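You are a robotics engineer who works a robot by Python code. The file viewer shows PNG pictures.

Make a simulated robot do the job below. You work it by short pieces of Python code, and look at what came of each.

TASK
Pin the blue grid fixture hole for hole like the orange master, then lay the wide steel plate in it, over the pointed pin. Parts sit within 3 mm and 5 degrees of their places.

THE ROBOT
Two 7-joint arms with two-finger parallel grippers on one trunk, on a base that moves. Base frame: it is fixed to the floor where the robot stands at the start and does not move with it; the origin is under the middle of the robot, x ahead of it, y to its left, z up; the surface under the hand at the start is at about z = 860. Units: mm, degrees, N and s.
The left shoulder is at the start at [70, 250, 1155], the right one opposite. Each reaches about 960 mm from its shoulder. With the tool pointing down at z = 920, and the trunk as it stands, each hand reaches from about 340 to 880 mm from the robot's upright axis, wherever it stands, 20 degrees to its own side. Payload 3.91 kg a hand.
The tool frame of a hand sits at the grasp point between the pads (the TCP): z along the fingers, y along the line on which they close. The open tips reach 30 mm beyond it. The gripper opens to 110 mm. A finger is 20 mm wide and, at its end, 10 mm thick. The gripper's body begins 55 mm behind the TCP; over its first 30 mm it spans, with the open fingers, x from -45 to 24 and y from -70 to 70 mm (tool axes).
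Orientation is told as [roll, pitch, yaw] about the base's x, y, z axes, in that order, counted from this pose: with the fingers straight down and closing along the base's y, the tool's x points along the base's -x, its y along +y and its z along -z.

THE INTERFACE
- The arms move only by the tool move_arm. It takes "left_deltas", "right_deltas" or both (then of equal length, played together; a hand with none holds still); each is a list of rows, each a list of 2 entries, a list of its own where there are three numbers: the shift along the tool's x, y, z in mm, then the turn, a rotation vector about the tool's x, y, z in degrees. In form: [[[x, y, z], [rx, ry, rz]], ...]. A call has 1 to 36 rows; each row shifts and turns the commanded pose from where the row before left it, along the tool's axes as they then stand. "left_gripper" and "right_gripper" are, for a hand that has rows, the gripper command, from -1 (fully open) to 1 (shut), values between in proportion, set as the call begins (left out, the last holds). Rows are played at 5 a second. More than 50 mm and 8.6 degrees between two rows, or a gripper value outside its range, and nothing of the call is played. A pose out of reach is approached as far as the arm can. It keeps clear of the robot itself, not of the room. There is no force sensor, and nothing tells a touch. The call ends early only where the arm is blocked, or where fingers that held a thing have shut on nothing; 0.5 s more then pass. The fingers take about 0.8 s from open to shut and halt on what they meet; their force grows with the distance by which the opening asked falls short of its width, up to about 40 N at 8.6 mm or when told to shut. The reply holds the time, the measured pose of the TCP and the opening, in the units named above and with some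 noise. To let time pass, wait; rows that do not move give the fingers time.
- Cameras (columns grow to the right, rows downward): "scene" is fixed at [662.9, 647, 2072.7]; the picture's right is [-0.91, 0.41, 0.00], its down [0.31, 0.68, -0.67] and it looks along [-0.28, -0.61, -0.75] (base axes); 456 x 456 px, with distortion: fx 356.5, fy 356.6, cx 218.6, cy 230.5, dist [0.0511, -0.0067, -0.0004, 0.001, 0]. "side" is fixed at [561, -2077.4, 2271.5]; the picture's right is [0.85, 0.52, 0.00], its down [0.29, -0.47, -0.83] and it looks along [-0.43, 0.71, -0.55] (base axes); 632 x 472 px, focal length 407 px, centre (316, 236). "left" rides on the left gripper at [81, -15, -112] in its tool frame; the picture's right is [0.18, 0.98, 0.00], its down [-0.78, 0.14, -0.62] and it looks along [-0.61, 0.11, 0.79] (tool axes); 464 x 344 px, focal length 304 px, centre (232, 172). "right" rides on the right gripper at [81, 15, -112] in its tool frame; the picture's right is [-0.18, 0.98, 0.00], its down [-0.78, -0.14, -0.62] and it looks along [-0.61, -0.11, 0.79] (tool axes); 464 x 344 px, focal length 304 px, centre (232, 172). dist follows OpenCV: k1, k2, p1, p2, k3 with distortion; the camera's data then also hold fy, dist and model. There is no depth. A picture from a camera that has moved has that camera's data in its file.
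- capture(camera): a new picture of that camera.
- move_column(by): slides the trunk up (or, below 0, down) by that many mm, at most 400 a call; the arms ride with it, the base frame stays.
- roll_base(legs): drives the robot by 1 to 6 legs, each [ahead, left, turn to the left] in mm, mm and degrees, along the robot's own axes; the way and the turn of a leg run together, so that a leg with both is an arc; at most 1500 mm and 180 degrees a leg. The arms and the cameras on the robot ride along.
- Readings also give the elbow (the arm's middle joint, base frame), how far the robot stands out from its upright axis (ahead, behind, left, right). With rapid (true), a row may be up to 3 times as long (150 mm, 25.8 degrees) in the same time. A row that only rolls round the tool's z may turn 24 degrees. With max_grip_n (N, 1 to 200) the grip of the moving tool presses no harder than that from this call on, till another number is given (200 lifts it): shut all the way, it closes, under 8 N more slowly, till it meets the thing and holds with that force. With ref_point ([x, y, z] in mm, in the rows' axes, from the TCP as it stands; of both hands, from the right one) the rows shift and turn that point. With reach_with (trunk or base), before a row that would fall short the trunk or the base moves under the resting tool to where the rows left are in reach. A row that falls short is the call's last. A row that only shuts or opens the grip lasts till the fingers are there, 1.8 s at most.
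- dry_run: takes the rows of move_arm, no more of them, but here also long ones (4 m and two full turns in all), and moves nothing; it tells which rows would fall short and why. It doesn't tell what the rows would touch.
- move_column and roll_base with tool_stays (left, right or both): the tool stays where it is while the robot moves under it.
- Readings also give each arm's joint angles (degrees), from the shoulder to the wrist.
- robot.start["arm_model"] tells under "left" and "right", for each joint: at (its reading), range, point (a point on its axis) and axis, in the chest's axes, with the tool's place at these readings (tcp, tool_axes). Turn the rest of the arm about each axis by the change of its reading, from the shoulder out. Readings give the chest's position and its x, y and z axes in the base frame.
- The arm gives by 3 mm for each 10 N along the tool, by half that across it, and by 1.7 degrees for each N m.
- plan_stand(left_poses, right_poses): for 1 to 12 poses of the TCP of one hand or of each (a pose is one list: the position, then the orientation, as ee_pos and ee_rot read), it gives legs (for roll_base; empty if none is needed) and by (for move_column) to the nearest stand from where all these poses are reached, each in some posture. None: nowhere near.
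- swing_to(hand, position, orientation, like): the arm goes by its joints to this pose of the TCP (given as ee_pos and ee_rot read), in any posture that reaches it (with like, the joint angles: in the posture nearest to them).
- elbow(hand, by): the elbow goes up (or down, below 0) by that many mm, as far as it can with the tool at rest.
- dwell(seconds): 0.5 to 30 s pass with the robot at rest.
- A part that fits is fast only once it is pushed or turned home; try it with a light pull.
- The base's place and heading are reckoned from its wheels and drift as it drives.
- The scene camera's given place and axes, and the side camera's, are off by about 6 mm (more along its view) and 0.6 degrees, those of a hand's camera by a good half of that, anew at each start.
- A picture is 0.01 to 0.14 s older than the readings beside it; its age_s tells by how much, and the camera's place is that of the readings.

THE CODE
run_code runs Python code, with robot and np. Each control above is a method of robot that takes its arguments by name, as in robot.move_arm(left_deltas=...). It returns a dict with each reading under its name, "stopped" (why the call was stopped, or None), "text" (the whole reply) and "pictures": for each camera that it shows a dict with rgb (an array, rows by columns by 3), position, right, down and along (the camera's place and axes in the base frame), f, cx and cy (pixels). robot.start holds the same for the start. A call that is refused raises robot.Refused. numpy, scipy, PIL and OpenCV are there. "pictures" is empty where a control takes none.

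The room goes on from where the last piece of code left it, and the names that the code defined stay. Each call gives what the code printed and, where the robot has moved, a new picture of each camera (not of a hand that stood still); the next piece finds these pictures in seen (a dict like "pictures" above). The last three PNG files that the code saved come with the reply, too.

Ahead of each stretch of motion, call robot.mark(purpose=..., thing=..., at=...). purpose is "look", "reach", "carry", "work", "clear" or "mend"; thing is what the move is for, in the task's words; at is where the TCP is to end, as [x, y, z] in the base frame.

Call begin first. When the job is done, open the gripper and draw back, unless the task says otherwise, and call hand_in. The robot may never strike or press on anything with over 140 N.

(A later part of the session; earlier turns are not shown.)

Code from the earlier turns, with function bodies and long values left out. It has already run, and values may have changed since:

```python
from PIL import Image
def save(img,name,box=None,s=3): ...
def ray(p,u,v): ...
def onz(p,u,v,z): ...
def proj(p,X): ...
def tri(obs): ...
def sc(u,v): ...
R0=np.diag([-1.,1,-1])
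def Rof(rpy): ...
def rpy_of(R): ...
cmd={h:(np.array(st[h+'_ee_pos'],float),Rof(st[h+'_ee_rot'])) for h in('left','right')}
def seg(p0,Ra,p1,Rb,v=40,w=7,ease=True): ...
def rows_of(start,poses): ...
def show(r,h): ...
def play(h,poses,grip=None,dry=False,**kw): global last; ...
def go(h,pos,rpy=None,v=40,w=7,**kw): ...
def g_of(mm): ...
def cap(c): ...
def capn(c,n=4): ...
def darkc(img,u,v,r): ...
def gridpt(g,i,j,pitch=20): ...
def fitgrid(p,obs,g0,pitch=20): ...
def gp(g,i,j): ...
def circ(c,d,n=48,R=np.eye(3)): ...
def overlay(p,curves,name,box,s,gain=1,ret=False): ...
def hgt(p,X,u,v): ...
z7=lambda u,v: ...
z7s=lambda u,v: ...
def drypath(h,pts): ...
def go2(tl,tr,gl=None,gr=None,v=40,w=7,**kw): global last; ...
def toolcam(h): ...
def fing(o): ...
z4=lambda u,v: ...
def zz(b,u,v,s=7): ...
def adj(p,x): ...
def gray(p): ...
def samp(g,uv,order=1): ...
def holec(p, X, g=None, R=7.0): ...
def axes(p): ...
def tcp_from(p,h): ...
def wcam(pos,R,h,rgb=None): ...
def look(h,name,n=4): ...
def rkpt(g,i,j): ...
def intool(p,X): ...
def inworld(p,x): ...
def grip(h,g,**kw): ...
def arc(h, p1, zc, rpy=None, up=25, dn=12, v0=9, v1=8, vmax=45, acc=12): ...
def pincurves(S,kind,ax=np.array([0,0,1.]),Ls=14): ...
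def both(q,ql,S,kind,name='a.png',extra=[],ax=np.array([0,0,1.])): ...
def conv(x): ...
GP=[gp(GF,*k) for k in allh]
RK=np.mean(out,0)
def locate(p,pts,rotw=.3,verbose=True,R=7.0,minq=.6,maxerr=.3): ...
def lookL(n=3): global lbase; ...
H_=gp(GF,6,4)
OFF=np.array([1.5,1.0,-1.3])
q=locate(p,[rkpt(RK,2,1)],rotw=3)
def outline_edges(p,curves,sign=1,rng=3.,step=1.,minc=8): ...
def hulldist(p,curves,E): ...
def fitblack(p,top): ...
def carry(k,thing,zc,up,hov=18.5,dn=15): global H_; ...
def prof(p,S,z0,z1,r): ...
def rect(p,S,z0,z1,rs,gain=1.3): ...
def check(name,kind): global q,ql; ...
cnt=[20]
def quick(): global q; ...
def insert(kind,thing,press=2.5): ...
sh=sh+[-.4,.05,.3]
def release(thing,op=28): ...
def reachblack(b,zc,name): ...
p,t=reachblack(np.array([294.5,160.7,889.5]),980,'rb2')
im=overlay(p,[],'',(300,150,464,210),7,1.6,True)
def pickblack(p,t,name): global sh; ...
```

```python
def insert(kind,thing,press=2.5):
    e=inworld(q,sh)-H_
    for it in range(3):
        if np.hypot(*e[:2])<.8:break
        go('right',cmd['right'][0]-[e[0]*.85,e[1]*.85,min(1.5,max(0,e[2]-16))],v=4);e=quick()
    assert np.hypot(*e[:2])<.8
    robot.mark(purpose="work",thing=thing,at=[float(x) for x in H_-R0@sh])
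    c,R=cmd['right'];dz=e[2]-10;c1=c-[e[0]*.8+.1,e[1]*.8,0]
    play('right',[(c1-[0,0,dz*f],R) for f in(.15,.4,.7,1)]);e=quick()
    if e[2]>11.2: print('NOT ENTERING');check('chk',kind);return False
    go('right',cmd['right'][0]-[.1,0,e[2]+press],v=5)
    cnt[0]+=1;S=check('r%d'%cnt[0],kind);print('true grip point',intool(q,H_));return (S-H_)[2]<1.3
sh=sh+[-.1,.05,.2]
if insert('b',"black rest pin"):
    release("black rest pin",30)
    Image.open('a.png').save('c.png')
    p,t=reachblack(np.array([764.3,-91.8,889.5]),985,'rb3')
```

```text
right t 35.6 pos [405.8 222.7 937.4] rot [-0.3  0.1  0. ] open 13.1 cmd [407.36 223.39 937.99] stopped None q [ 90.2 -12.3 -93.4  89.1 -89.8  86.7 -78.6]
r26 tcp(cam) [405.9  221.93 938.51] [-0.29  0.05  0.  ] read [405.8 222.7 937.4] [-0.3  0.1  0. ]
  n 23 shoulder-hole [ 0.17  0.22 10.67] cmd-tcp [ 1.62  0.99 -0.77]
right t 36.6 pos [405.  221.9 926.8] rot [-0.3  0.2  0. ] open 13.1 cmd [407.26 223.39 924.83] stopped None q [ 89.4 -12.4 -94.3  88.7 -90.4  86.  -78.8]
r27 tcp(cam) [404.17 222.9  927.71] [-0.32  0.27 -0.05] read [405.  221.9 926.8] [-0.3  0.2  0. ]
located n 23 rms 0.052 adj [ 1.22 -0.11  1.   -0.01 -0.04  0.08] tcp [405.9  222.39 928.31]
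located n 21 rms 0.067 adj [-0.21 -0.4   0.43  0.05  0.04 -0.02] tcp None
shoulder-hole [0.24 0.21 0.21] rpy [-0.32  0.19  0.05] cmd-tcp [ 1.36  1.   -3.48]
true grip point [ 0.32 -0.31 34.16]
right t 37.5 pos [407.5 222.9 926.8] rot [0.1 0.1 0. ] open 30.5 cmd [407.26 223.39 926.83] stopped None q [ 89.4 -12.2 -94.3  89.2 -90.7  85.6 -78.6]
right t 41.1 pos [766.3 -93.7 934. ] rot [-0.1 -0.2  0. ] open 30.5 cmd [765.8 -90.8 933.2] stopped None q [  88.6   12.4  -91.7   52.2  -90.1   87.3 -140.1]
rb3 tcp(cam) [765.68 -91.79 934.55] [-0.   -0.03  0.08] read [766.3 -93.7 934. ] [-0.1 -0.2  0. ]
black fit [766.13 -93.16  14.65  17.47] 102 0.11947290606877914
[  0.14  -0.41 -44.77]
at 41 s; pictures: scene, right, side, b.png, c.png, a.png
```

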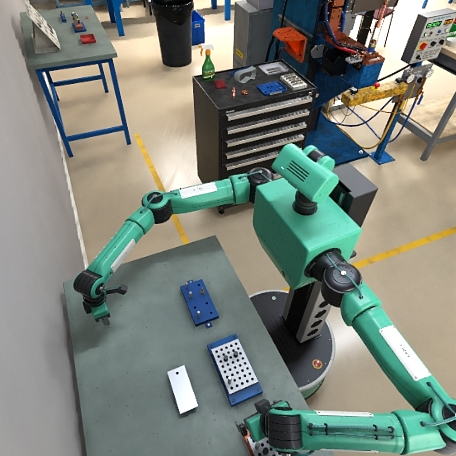

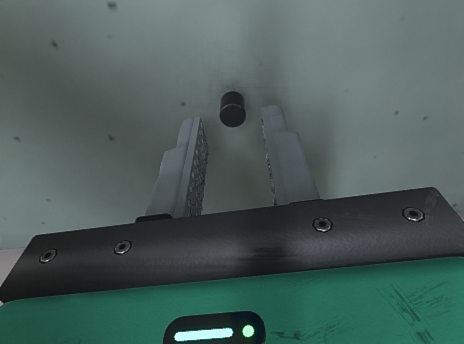

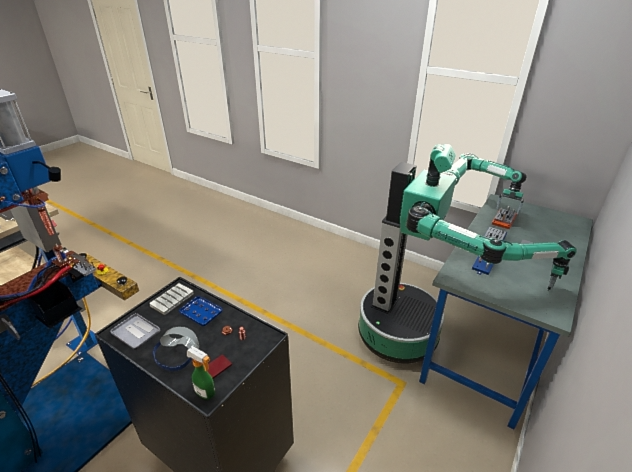

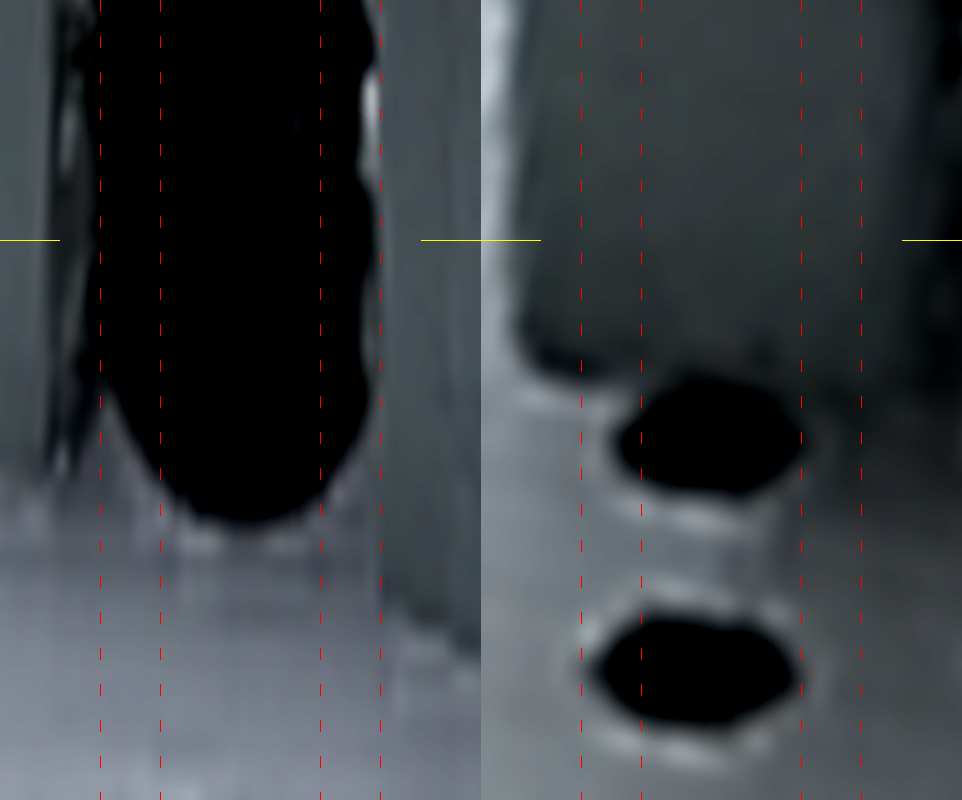

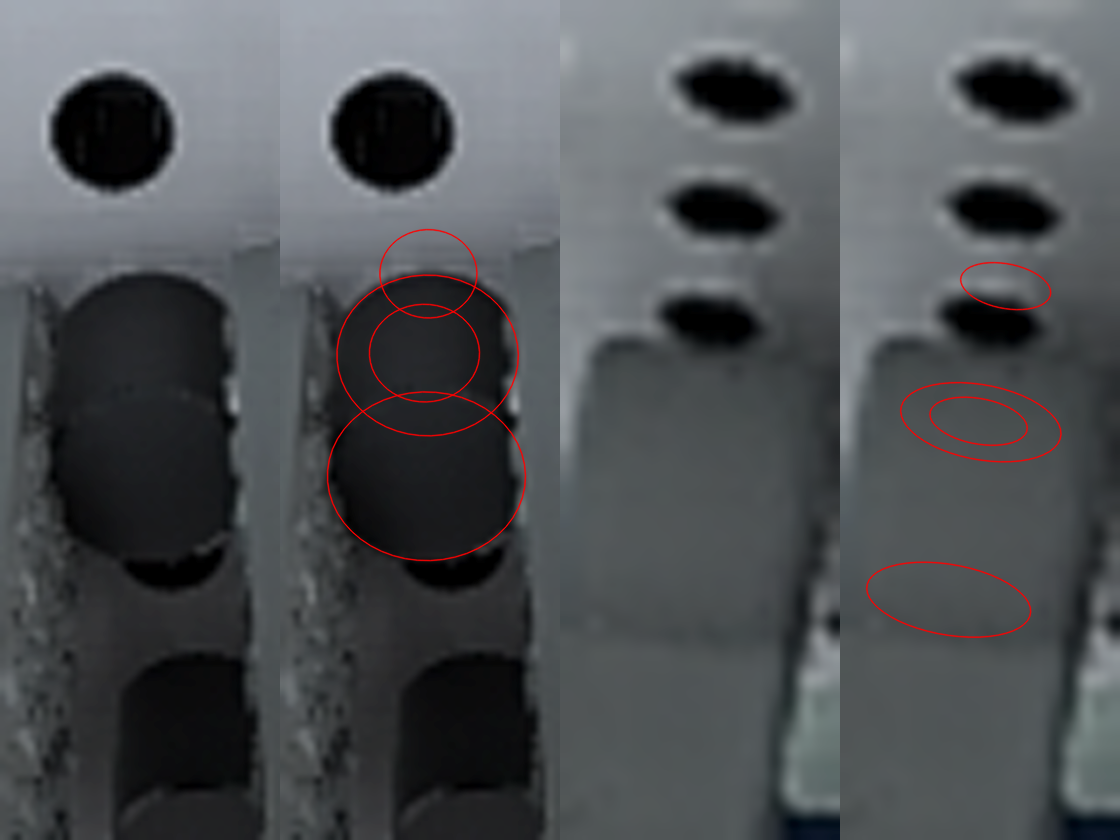

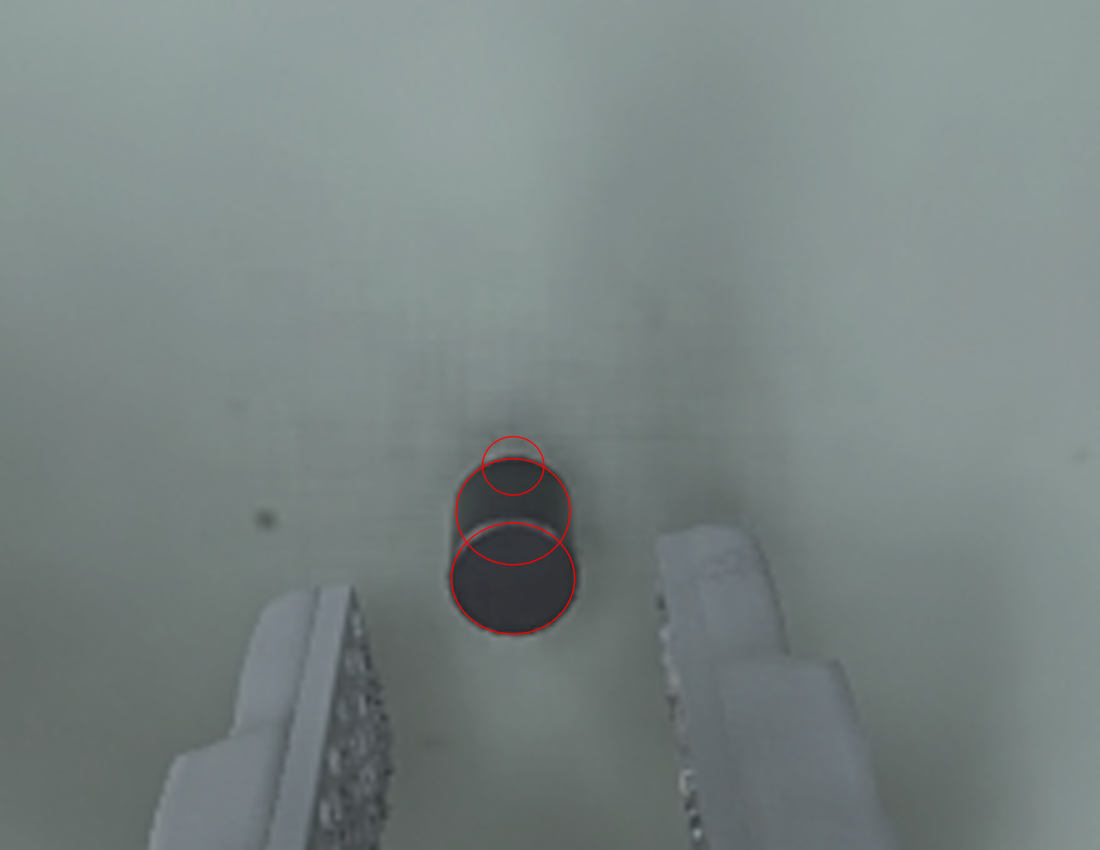

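```python
pickblack(p,t,'rb3b')
OFFG=np.array([2.0,1.1,-.5])
carry((5,2),"black rest pin",990,25,hov=19)
S_=check('rb3c','b')
```

```text
right t 42.1 pos [764.4 -92.3 905.9] rot [-0.1 -0.2  0. ] open 30.5 cmd [765.94 -91.11 905.93] stopped None q [  86.6   12.2  -92.3   51.9  -90.9   85.3 -140.3]
rb3b tcp(cam) [764.76 -90.73 907.99] [-0.08 -0.12  0.09] read [764.4 -92.3 905.9] [-0.1 -0.2  0. ]
black fit [765.28 -91.87  14.69  17.2 ] 117 0.1527500883908619
top in tool [-0.65 -0.33 17.45]
right t 42.7 pos [764.4 -91.9 905.9] rot [-0.1 -0.1  0. ] open 13.3 cmd [765.94 -91.11 905.93] stopped None q [  86.6   12.1  -92.3   51.7  -90.9   85.4 -140.3]
right t 46.5 pos [425.7 273.9 947. ] rot [-0.1 -0.2  0. ] open 13.3 cmd [427.26 276.26 947.61] stopped None q [ 90.3 -19.3 -92.3  76.7 -89.4  87.7 -84. ]
rb3c tcp(cam) [424.88 272.82 947.4 ] [-0.14 -0.04 -0.01] read [425.7 273.9 947. ] [-0.1 -0.2  0. ]
located n 22 rms 0.042 adj [0.49 0.7  0.53 0.02 0.04 0.1 ] tcp [425.73 274.25 947.68]
located n 21 rms 0.063 adj [ 0.14  0.29 -0.29 -0.01 -0.07  0.02] tcp None
shoulder-hole [ 0.52 -0.97 18.57] rpy [-0.1  -0.08  0.1 ] cmd-tcp [ 1.54  2.01 -0.07]
at 46 s; pictures: scene, right, side, a.png, b.png
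```

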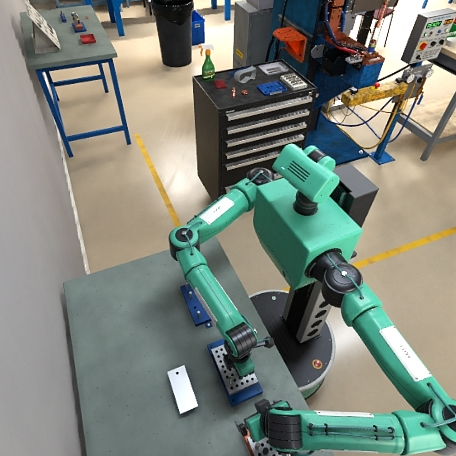

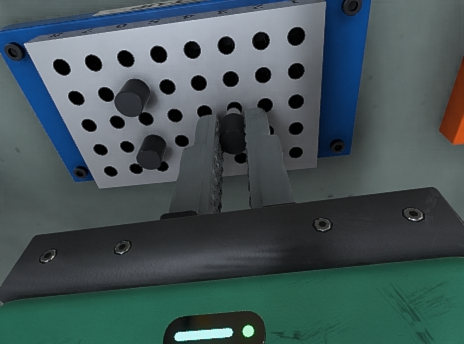

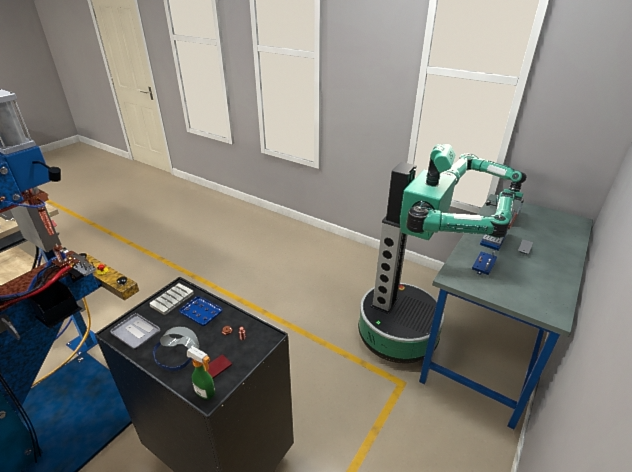

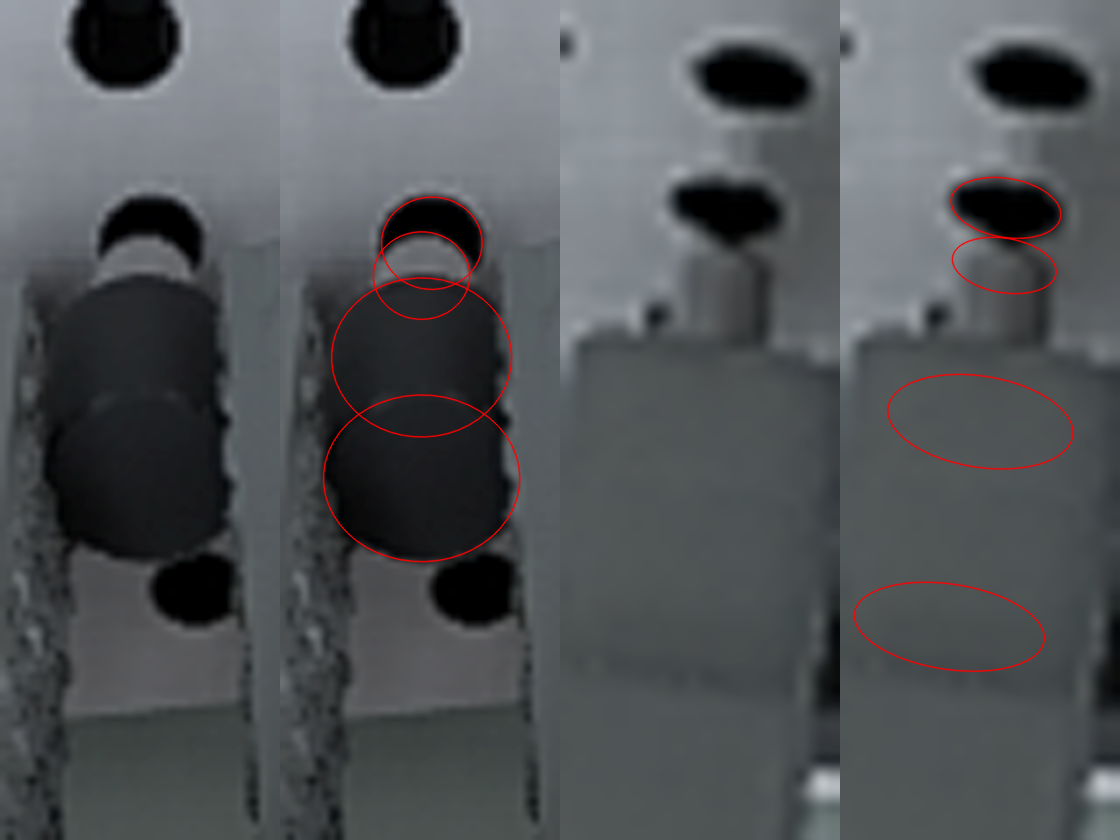

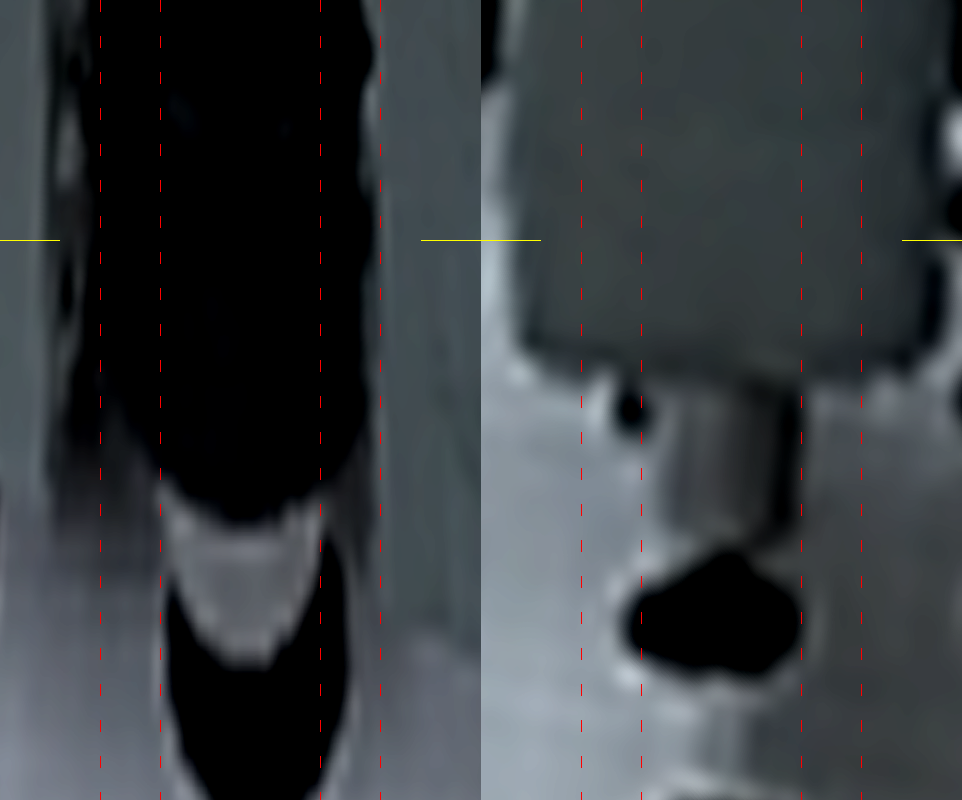

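```python
free=[(0,0),(2,1),(3,0),(2,0)]
def reachrack(k,thing,zc,hov,kind,name):
    global q
    b=rkpt(RK,*k);robot.mark(purpose="reach",thing=thing,at=[float(b[0]),float(b[1]),910. if kind=='g' else 926.])
    play('right',arc('right',b+[1.5,1,-1]+[0,0,hov],zc,up=30,dn=20,v0=12,v1=10))
    p=look('right',name);q=locate(p,[rkpt(RK,*f) for f in free],rotw=1,maxerr=3)
    overlay(q,pincurves(b,kind)[1:]+[circ(rkpt(RK,*f),8.5) for f in free],'a.png',(60,0,420,200),3.3,1.3);print(b-q['tcp'])
sh=sh+[-.1,.05,.3]
if insert('b',"black rest pin",2.):
    release("black rest pin",28)
    Image.open('a.png').save('c.png')
    reachrack((1,0),"pointed pin",990,66,'g','rg')
```

```text
right t 47.1 pos [425.7 274.4 945.7] rot [-0.1 -0.2  0. ] open 13.3 cmd [426.74 277.04 946.11] stopped None q [ 90.2 -19.5 -92.4  76.5 -89.5  87.6 -84.1]
r28 tcp(cam) [425.06 275.59 948.  ] [-0.04 -0.14 -0.03] read [425.7 274.4 945.7] [-0.1 -0.2  0. ]
  n 21 shoulder-hole [ 0.52 -0.26 16.95] cmd-tcp [ 1.1   2.13 -0.24]
right t 48.1 pos [425.1 275.  938.5] rot [-0.1 -0.1  0. ] open 13.3 cmd [426.23 277.25 939.16] stopped None q [ 89.6 -19.6 -92.9  76.3 -89.8  87.2 -84.1]
r29 tcp(cam) [424.95 276.26 940.03] [-0.11  0.    0.19] read [425.1 275.  938.5] [-0.1 -0.1  0. ]
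  n 22 shoulder-hole [ 0.27 -0.03  9.68] cmd-tcp [0.8  2.08 0.07]
right t 49.2 pos [424.5 275.4 928.5] rot [-0.1 -0.1  0. ] open 13.3 cmd [426.13 277.25 927.48] stopped None q [ 88.9 -19.7 -93.8  76.2 -90.4  86.4 -84.1]
r30 tcp(cam) [424.52 276.03 930.34] [-0.14 -0.    0.07] read [424.5 275.4 928.5] [-0.1 -0.1  0. ]
located n 21 rms 0.044 adj [ 0.6  -0.44 -0.08  0.01  0.01  0.06] tcp [425.12 275.37 929.34]
located n 18 rms 0.062 adj [ 0.02 -0.03  0.3   0.03  0.01  0.02] tcp None
shoulder-hole [-0.02  0.19 -0.07] rpy [-0.11 -0.05  0.09] cmd-tcp [ 1.01  1.88 -1.86]
true grip point [-0.77 -0.29 35.18]
right t 49.9 pos [424.4 275.2 928.9] rot [-0.2 -0.1  0. ] open 28.3 cmd [426.13 277.25 929.48] stopped None q [ 89.  -19.6 -93.7  76.3 -90.3  86.5 -84.1]
right t 52.9 pos [406.4 -54.1 942.4] rot [-0.2 -0.1  0. ] open 28.3 cmd [408.54 -52.47 941.01] stopped None q [ 89.1  28.8 -92.6 126.  -92.6  88.1 -82.7]
rg tcp(cam) [404.18 -55.13 944.04] [-0.07  0.05 -0.07] read [406.4 -54.1 942.4] [-0.2 -0.1  0. ]
located n 3 rms 0.061 adj [ 0.6  -0.05 -0.11 -0.04  0.    0.03] tcp [405.9  -54.71 943.12]
[  1.14   1.24 -67.12]
at 53 s; pictures: scene, right, side, b.png, c.png, a.png
```

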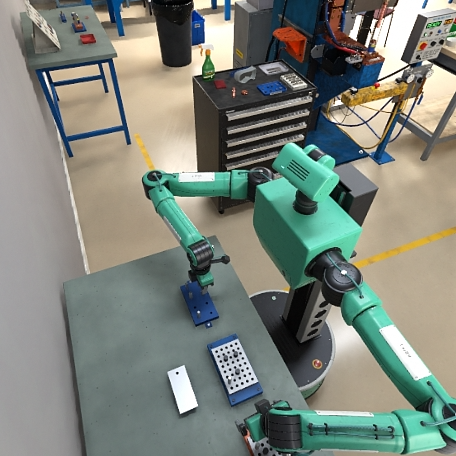

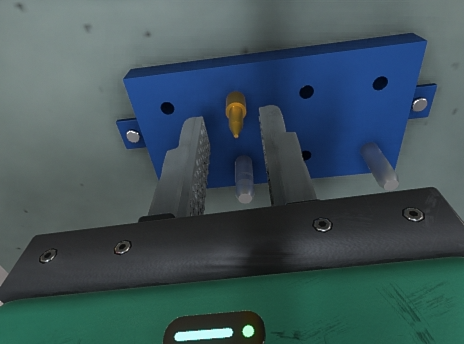

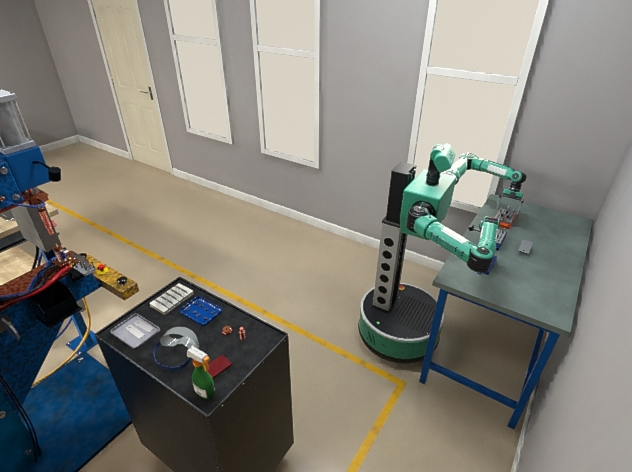

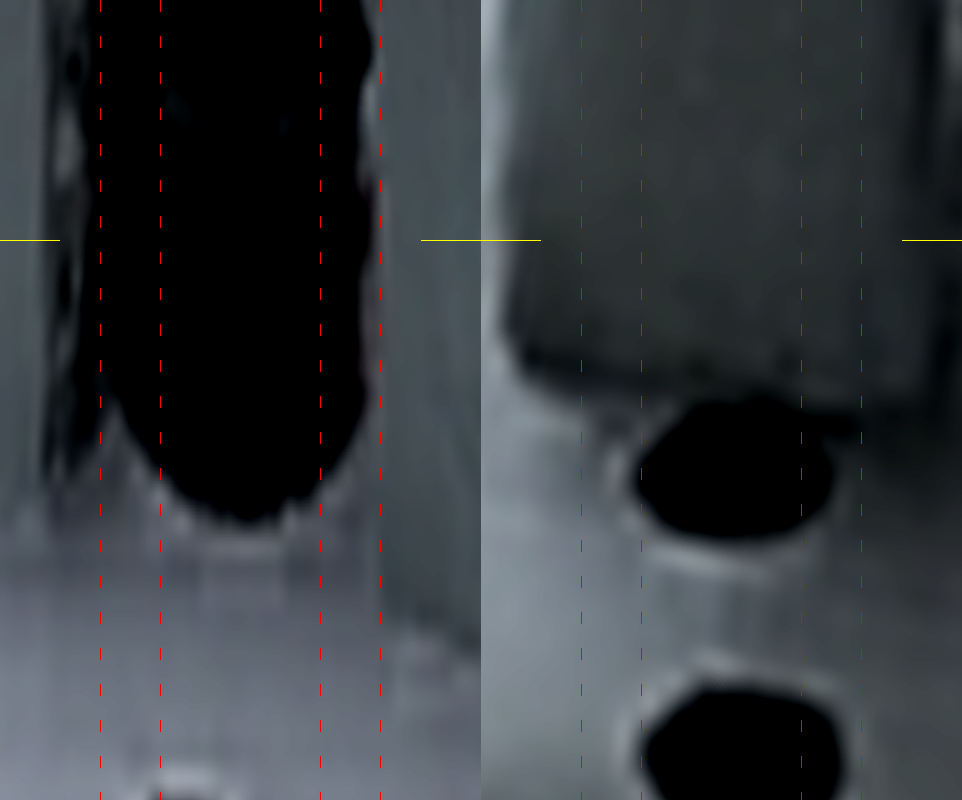

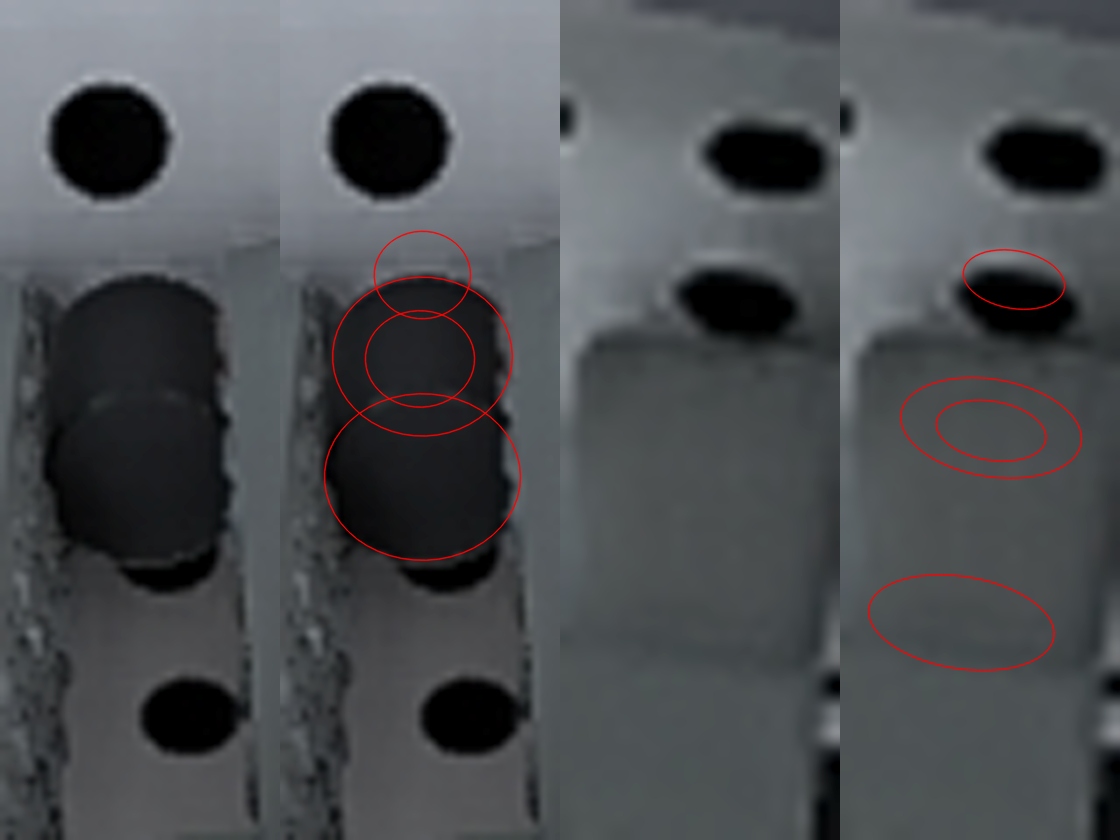

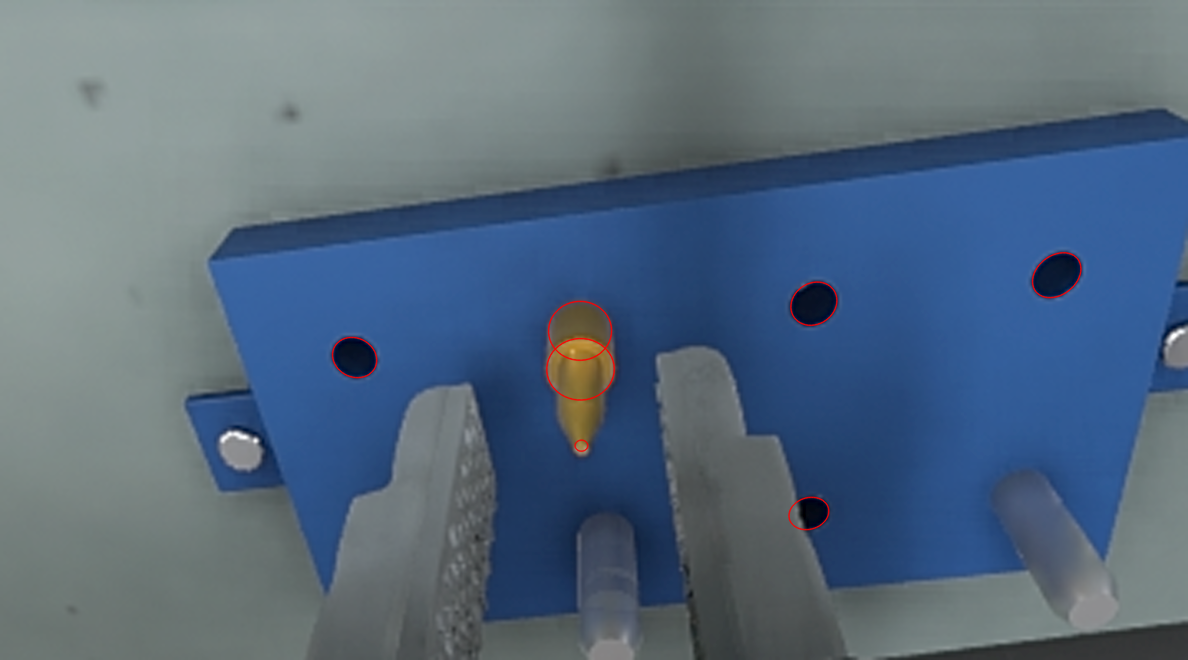

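```python
def pickrack(k,zs,kind,name):
    global sh,q
    b=rkpt(RK,*k);d=b+[0,.2,zs]-q['tcp'];assert np.abs(d[:2]).max()<4
    go('right',cmd['right'][0]+d,v=14)
    p=look('right',name);q=locate(p,[rkpt(RK,*f) for f in free],rotw=1,maxerr=3);x=intool(q,b);print('shoulder in tool',x)
    assert abs(x[1])<1.5 and abs(x[0])<2.5
    r=grip('right',1);assert 9.5<r['right_opening']<12.5
    sh=x.copy();sh[1]=-.15;free.append(k)
pickrack((1,0),34.5,'g','rg2')
OFFG=np.array([2.0,.9,-.7])
carry((0,2),"pointed pin",978,30,hov=19)
S_=check('rg3','g')
```

```text
right t 54.0 pos [407.7 -52.2 908.3] rot [-0.2 -0.1  0. ] open 28.3 cmd [409.68 -51.03 908.39] stopped None q [ 86.   28.3 -95.3 125.  -97.2  86.3 -82.9]
rg2 tcp(cam) [407.4  -52.35 908.42] [-0.17 -0.05 -0.02] read [407.7 -52.2 908.3] [-0.2 -0.1  0. ]
located n 3 rms 0.005 adj [ 0.16 -0.15  0.72 -0.    0.   -0.01] tcp [407.7  -52.45 909.08]
shoulder in tool [ 0.71 -0.91 33.07]
right t 54.6 pos [408.2 -52.4 908.1] rot [-0.2 -0.1  0. ] open 10.4 cmd [409.68 -51.03 908.39] stopped None q [ 86.   28.3 -95.3 124.9 -97.2  86.3 -83.1]
right t 57.2 pos [421.6 183.5 945. ] rot [-0.2  0.1 -0.1] open 10.4 cmd [424.5  186.15 945.53] stopped None q [ 89.3  -6.4 -92.1  93.8 -90.9  88.1 -79.8]
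rg3 tcp(cam) [422.04 185.26 945.63] [-0.13  0.15  0.08] read [421.6 183.5 945. ] [-0.2  0.1 -0.1]
located n 17 rms 0.052 adj [ 0.25  0.    0.11 -0.06 -0.12  0.09] tcp [422.33 184.41 945.6 ]
located n 24 rms 0.069 adj [ 0.46  0.02 -0.19 -0.01  0.07 -0.07] tcp None
shoulder-hole [-0.18 -0.98 18.37] rpy [-0.22  0.    0.09] cmd-tcp [ 2.18  1.75 -0.07]
at 57 s; pictures: scene, right, side, a.png, b.png
```

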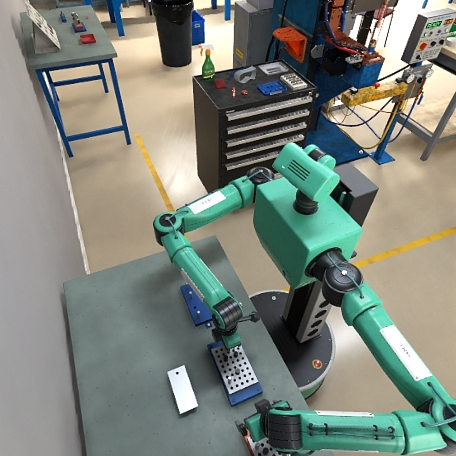

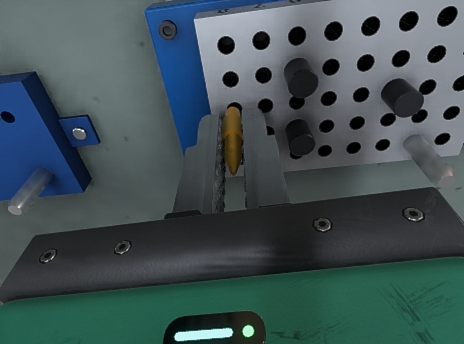

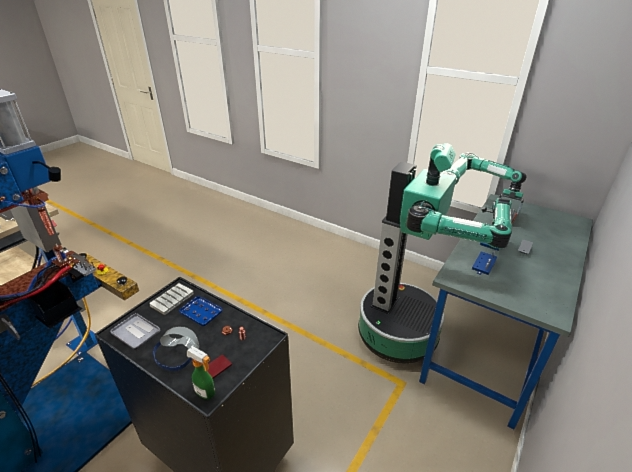

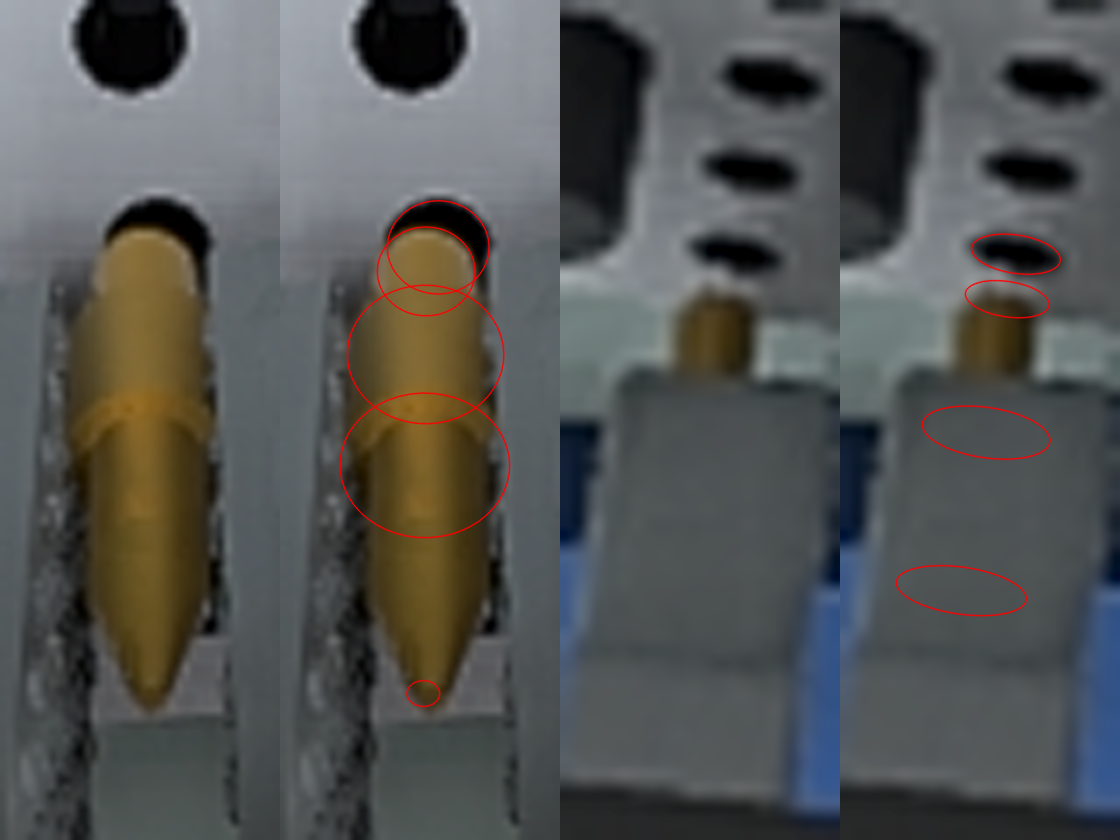

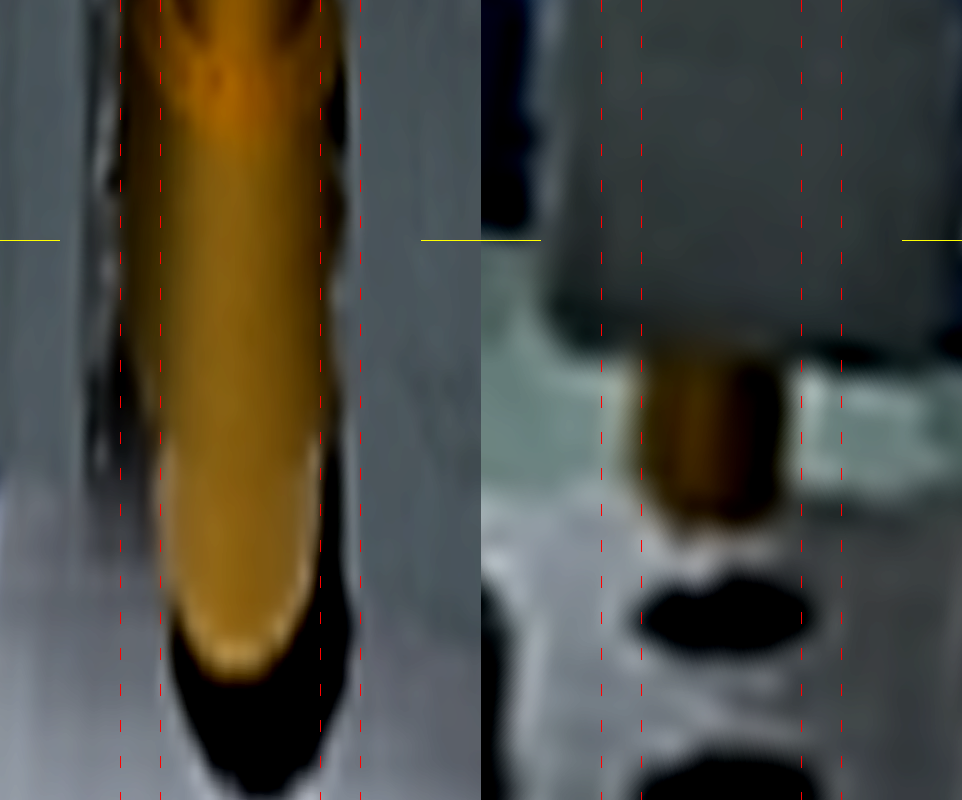

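```python
def reachrack(k,thing,zc,hov,kind,name,up=30):
    global q
    b=rkpt(RK,*k);robot.mark(purpose="reach",thing=thing,at=[float(b[0]),float(b[1]),926.])
    play('right',arc('right',b+[1.8,1.4,-1]+[0,0,hov],zc,up=up,dn=15,v0=12,v1=10))
    p=look('right',name);q=locate(p,[rkpt(RK,*f) for f in free],rotw=1,maxerr=3)
    overlay(q,pincurves(b,kind)[1:]+[circ(rkpt(RK,*f),8.5) for f in free],'a.png',(0,0,464,200),2.6,1.3);print(b-q['tcp'])
sh=sh+[.45,-.03,0]
if insert('g',"pointed pin",2.):
    release("pointed pin",28)
    Image.open('a.png').save('c.png')
    reachrack((3,1),"steel pin",995,74,'s','rs2',up=42)
```

```text
right t 57.7 pos [423.5 185.4 943.2] rot [-0.2  0.1 -0.1] open 10.4 cmd [425.04 187.01 944.03] stopped None q [ 89.2  -6.5 -92.2  93.5 -91.   88.  -80. ]
r31 tcp(cam) [423.99 185.86 944.13] [-0.16  0.01  0.05] read [423.5 185.4 943.2] [-0.2  0.1 -0.1]
  n 17 shoulder-hole [ 0.41 -0.22 17.32] cmd-tcp [ 1.67  1.82 -0.52]
right t 58.8 pos [424.6 185.3 935.7] rot [-0.3  0.  -0.1] open 10.4 cmd [424.61 187.19 936.71] stopped None q [ 88.7  -6.6 -92.8  93.4 -91.6  87.5 -79.9]
r32 tcp(cam) [422.97 185.81 937.34] [-0.18  0.08  0.05] read [424.6 185.3 935.7] [-0.3  0.  -0.1]
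  n 16 shoulder-hole [ 0.17 -0.14  9.48] cmd-tcp [ 1.51  1.93 -0.01]
right t 60.0 pos [423.8 186.  925.9] rot [-0.2  0.  -0.1] open 10.4 cmd [424.51 187.19 925.23] stopped None q [ 87.9  -6.6 -93.6  93.4 -92.4  86.8 -79.9]
r33 tcp(cam) [422.71 185.48 927.65] [-0.08  0.05  0.02] read [423.8 186.  925.9] [-0.2  0.  -0.1]
located n 15 rms 0.062 adj [-0.65 -1.   -0.08  0.09 -0.07  0.12] tcp [422.77 185.08 926.77]
located n 22 rms 0.072 adj [ 0.12 -0.12  0.03  0.01  0.03  0.01] tcp None
shoulder-hole [-0.16 -0.24 -0.46] rpy [-0.05 -0.04  0.08] cmd-tcp [ 1.75  2.11 -1.54]
true grip point [ 1.    0.06 32.61]
right t 60.8 pos [423.  185.2 927.7] rot [-0.2  0.1 -0.1] open 28.1 cmd [424.51 187.19 927.23] stopped None q [ 88.   -6.6 -93.6  93.3 -92.3  86.9 -79.9]
right t 63.1 pos [461.8  32.1 949.5] rot [-0.1  0.  -0.1] open 28.1 cmd [460.89  33.59 949.01] stopped None q [ 88.9  15.9 -91.1 109.3 -91.7  89.  -86.5]
rs2 tcp(cam) [460.2   31.57 949.52] [-0.03 -0.01 -0.05] read [461.8  32.1 949.5] [-0.1  0.  -0.1]
located n 3 rms 0.023 adj [ 0.07  0.4   0.67 -0.02  0.02  0.05] tcp [461.05  32.26 950.16]
[ -1.95  -0.07 -74.15]
at 63 s; pictures: scene, right, side, b.png, c.png, a.png
```

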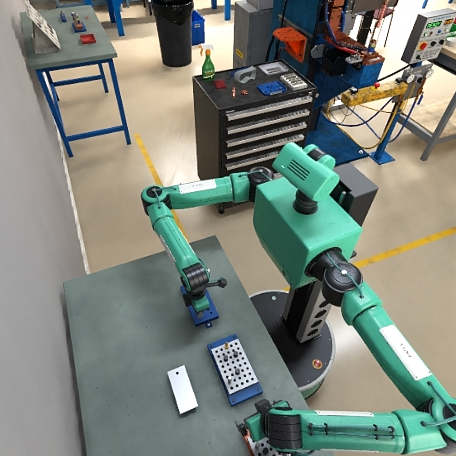

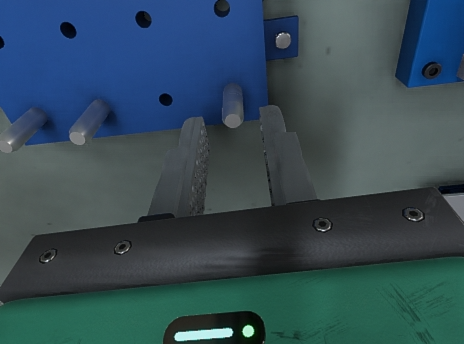

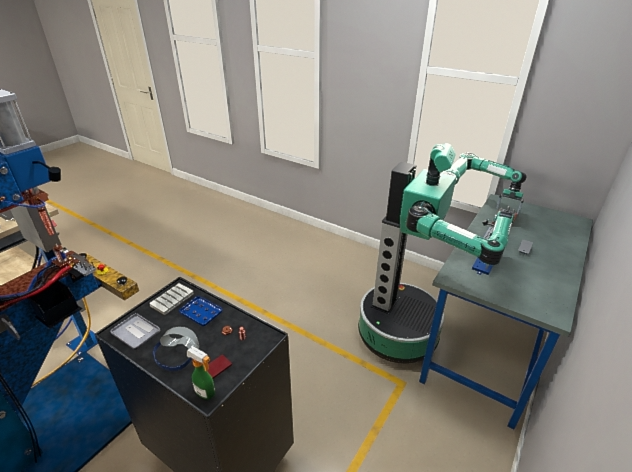

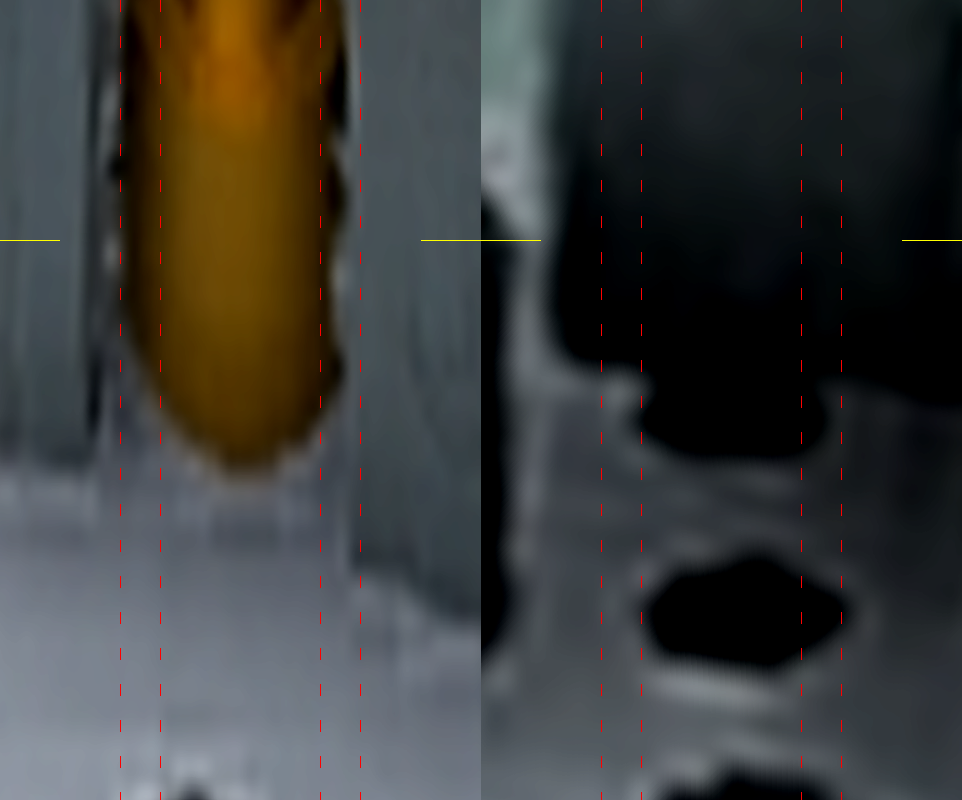

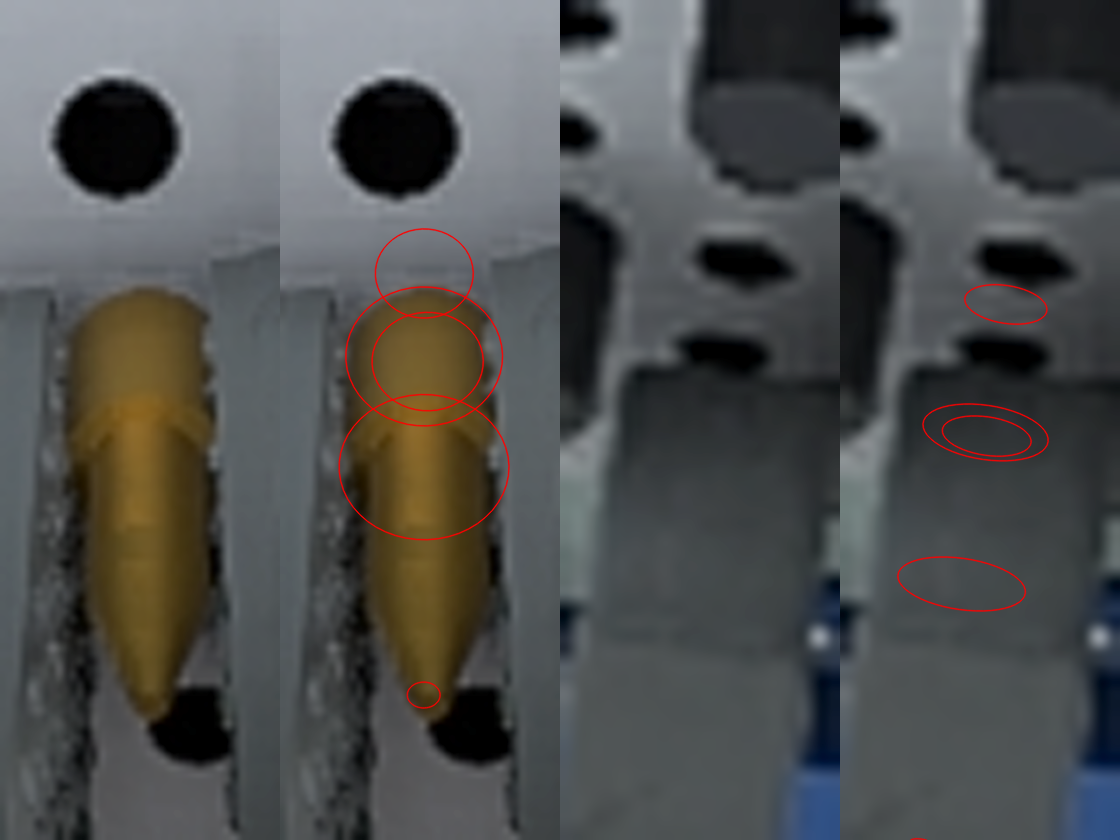

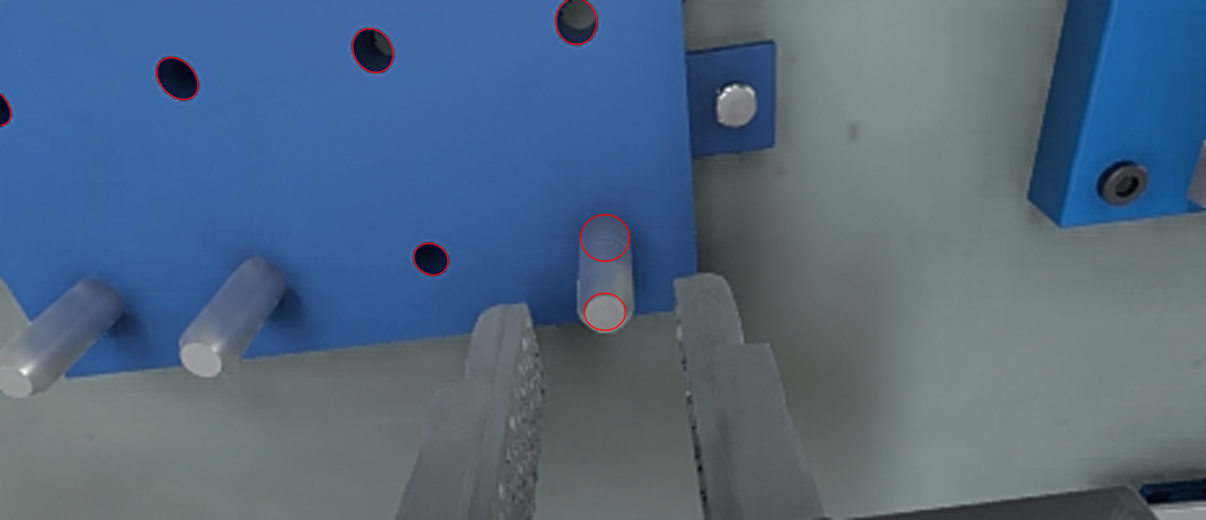

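```python
pickrack((3,1),52.5,'s','rs2b')
OFFG=np.array([2.0,1.5,-.4])
carry((1,4),"steel pin",988,28,hov=19,dn=10)
S_=check('rs2c','s')
```

```text
right t 64.3 pos [459.2  33.2 927.1] rot [0. 0. 0.] open 28.1 cmd [458.94  33.73 927.35] stopped None q [ 87.2  15.8 -92.6 109.4 -93.8  87.6 -86.2]
rs2b tcp(cam) [457.02  32.79 928.49] [ 0.08 -0.01  0.02] read [459.2  33.2 927.1] [0. 0. 0.]
located n 3 rms 0.025 adj [ 0.66 -0.56  1.   -0.03  0.02  0.02] tcp [458.74  32.4  928.77]
shoulder in tool [-0.37 -0.22 52.77]
right t 65.1 pos [459.2  32.9 927.2] rot [-0.1  0.   0. ] open 10.5 cmd [458.94  33.73 927.35] stopped None q [ 87.3  15.8 -92.6 109.5 -93.8  87.7 -86.2]
right t 67.1 pos [458.  201.2 966.9] rot [-0.1  0.1  0. ] open 10.5 cmd [460.21 203.09 965.53] stopped None q [ 91.   -8.4 -90.5  85.9 -89.1  89.4 -85.6]
rs2c tcp(cam) [457.38 201.75 968.32] [-0.07  0.07  0.05] read [458.  201.2 966.9] [-0.1  0.1  0. ]
located n 13 rms 0.046 adj [-0.3   0.01 -0.36 -0.01 -0.08  0.05] tcp [457.56 201.52 967.36]
located n 25 rms 0.061 adj [ 0.05 -0.34 -0.21 -0.03 -0.03 -0.01] tcp None
shoulder-hole [-0.66 -0.15 20.44] rpy [-0.1   0.    0.07] cmd-tcp [ 2.66  1.56 -1.84]
at 67 s; pictures: scene, right, side, a.png, b.png
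```

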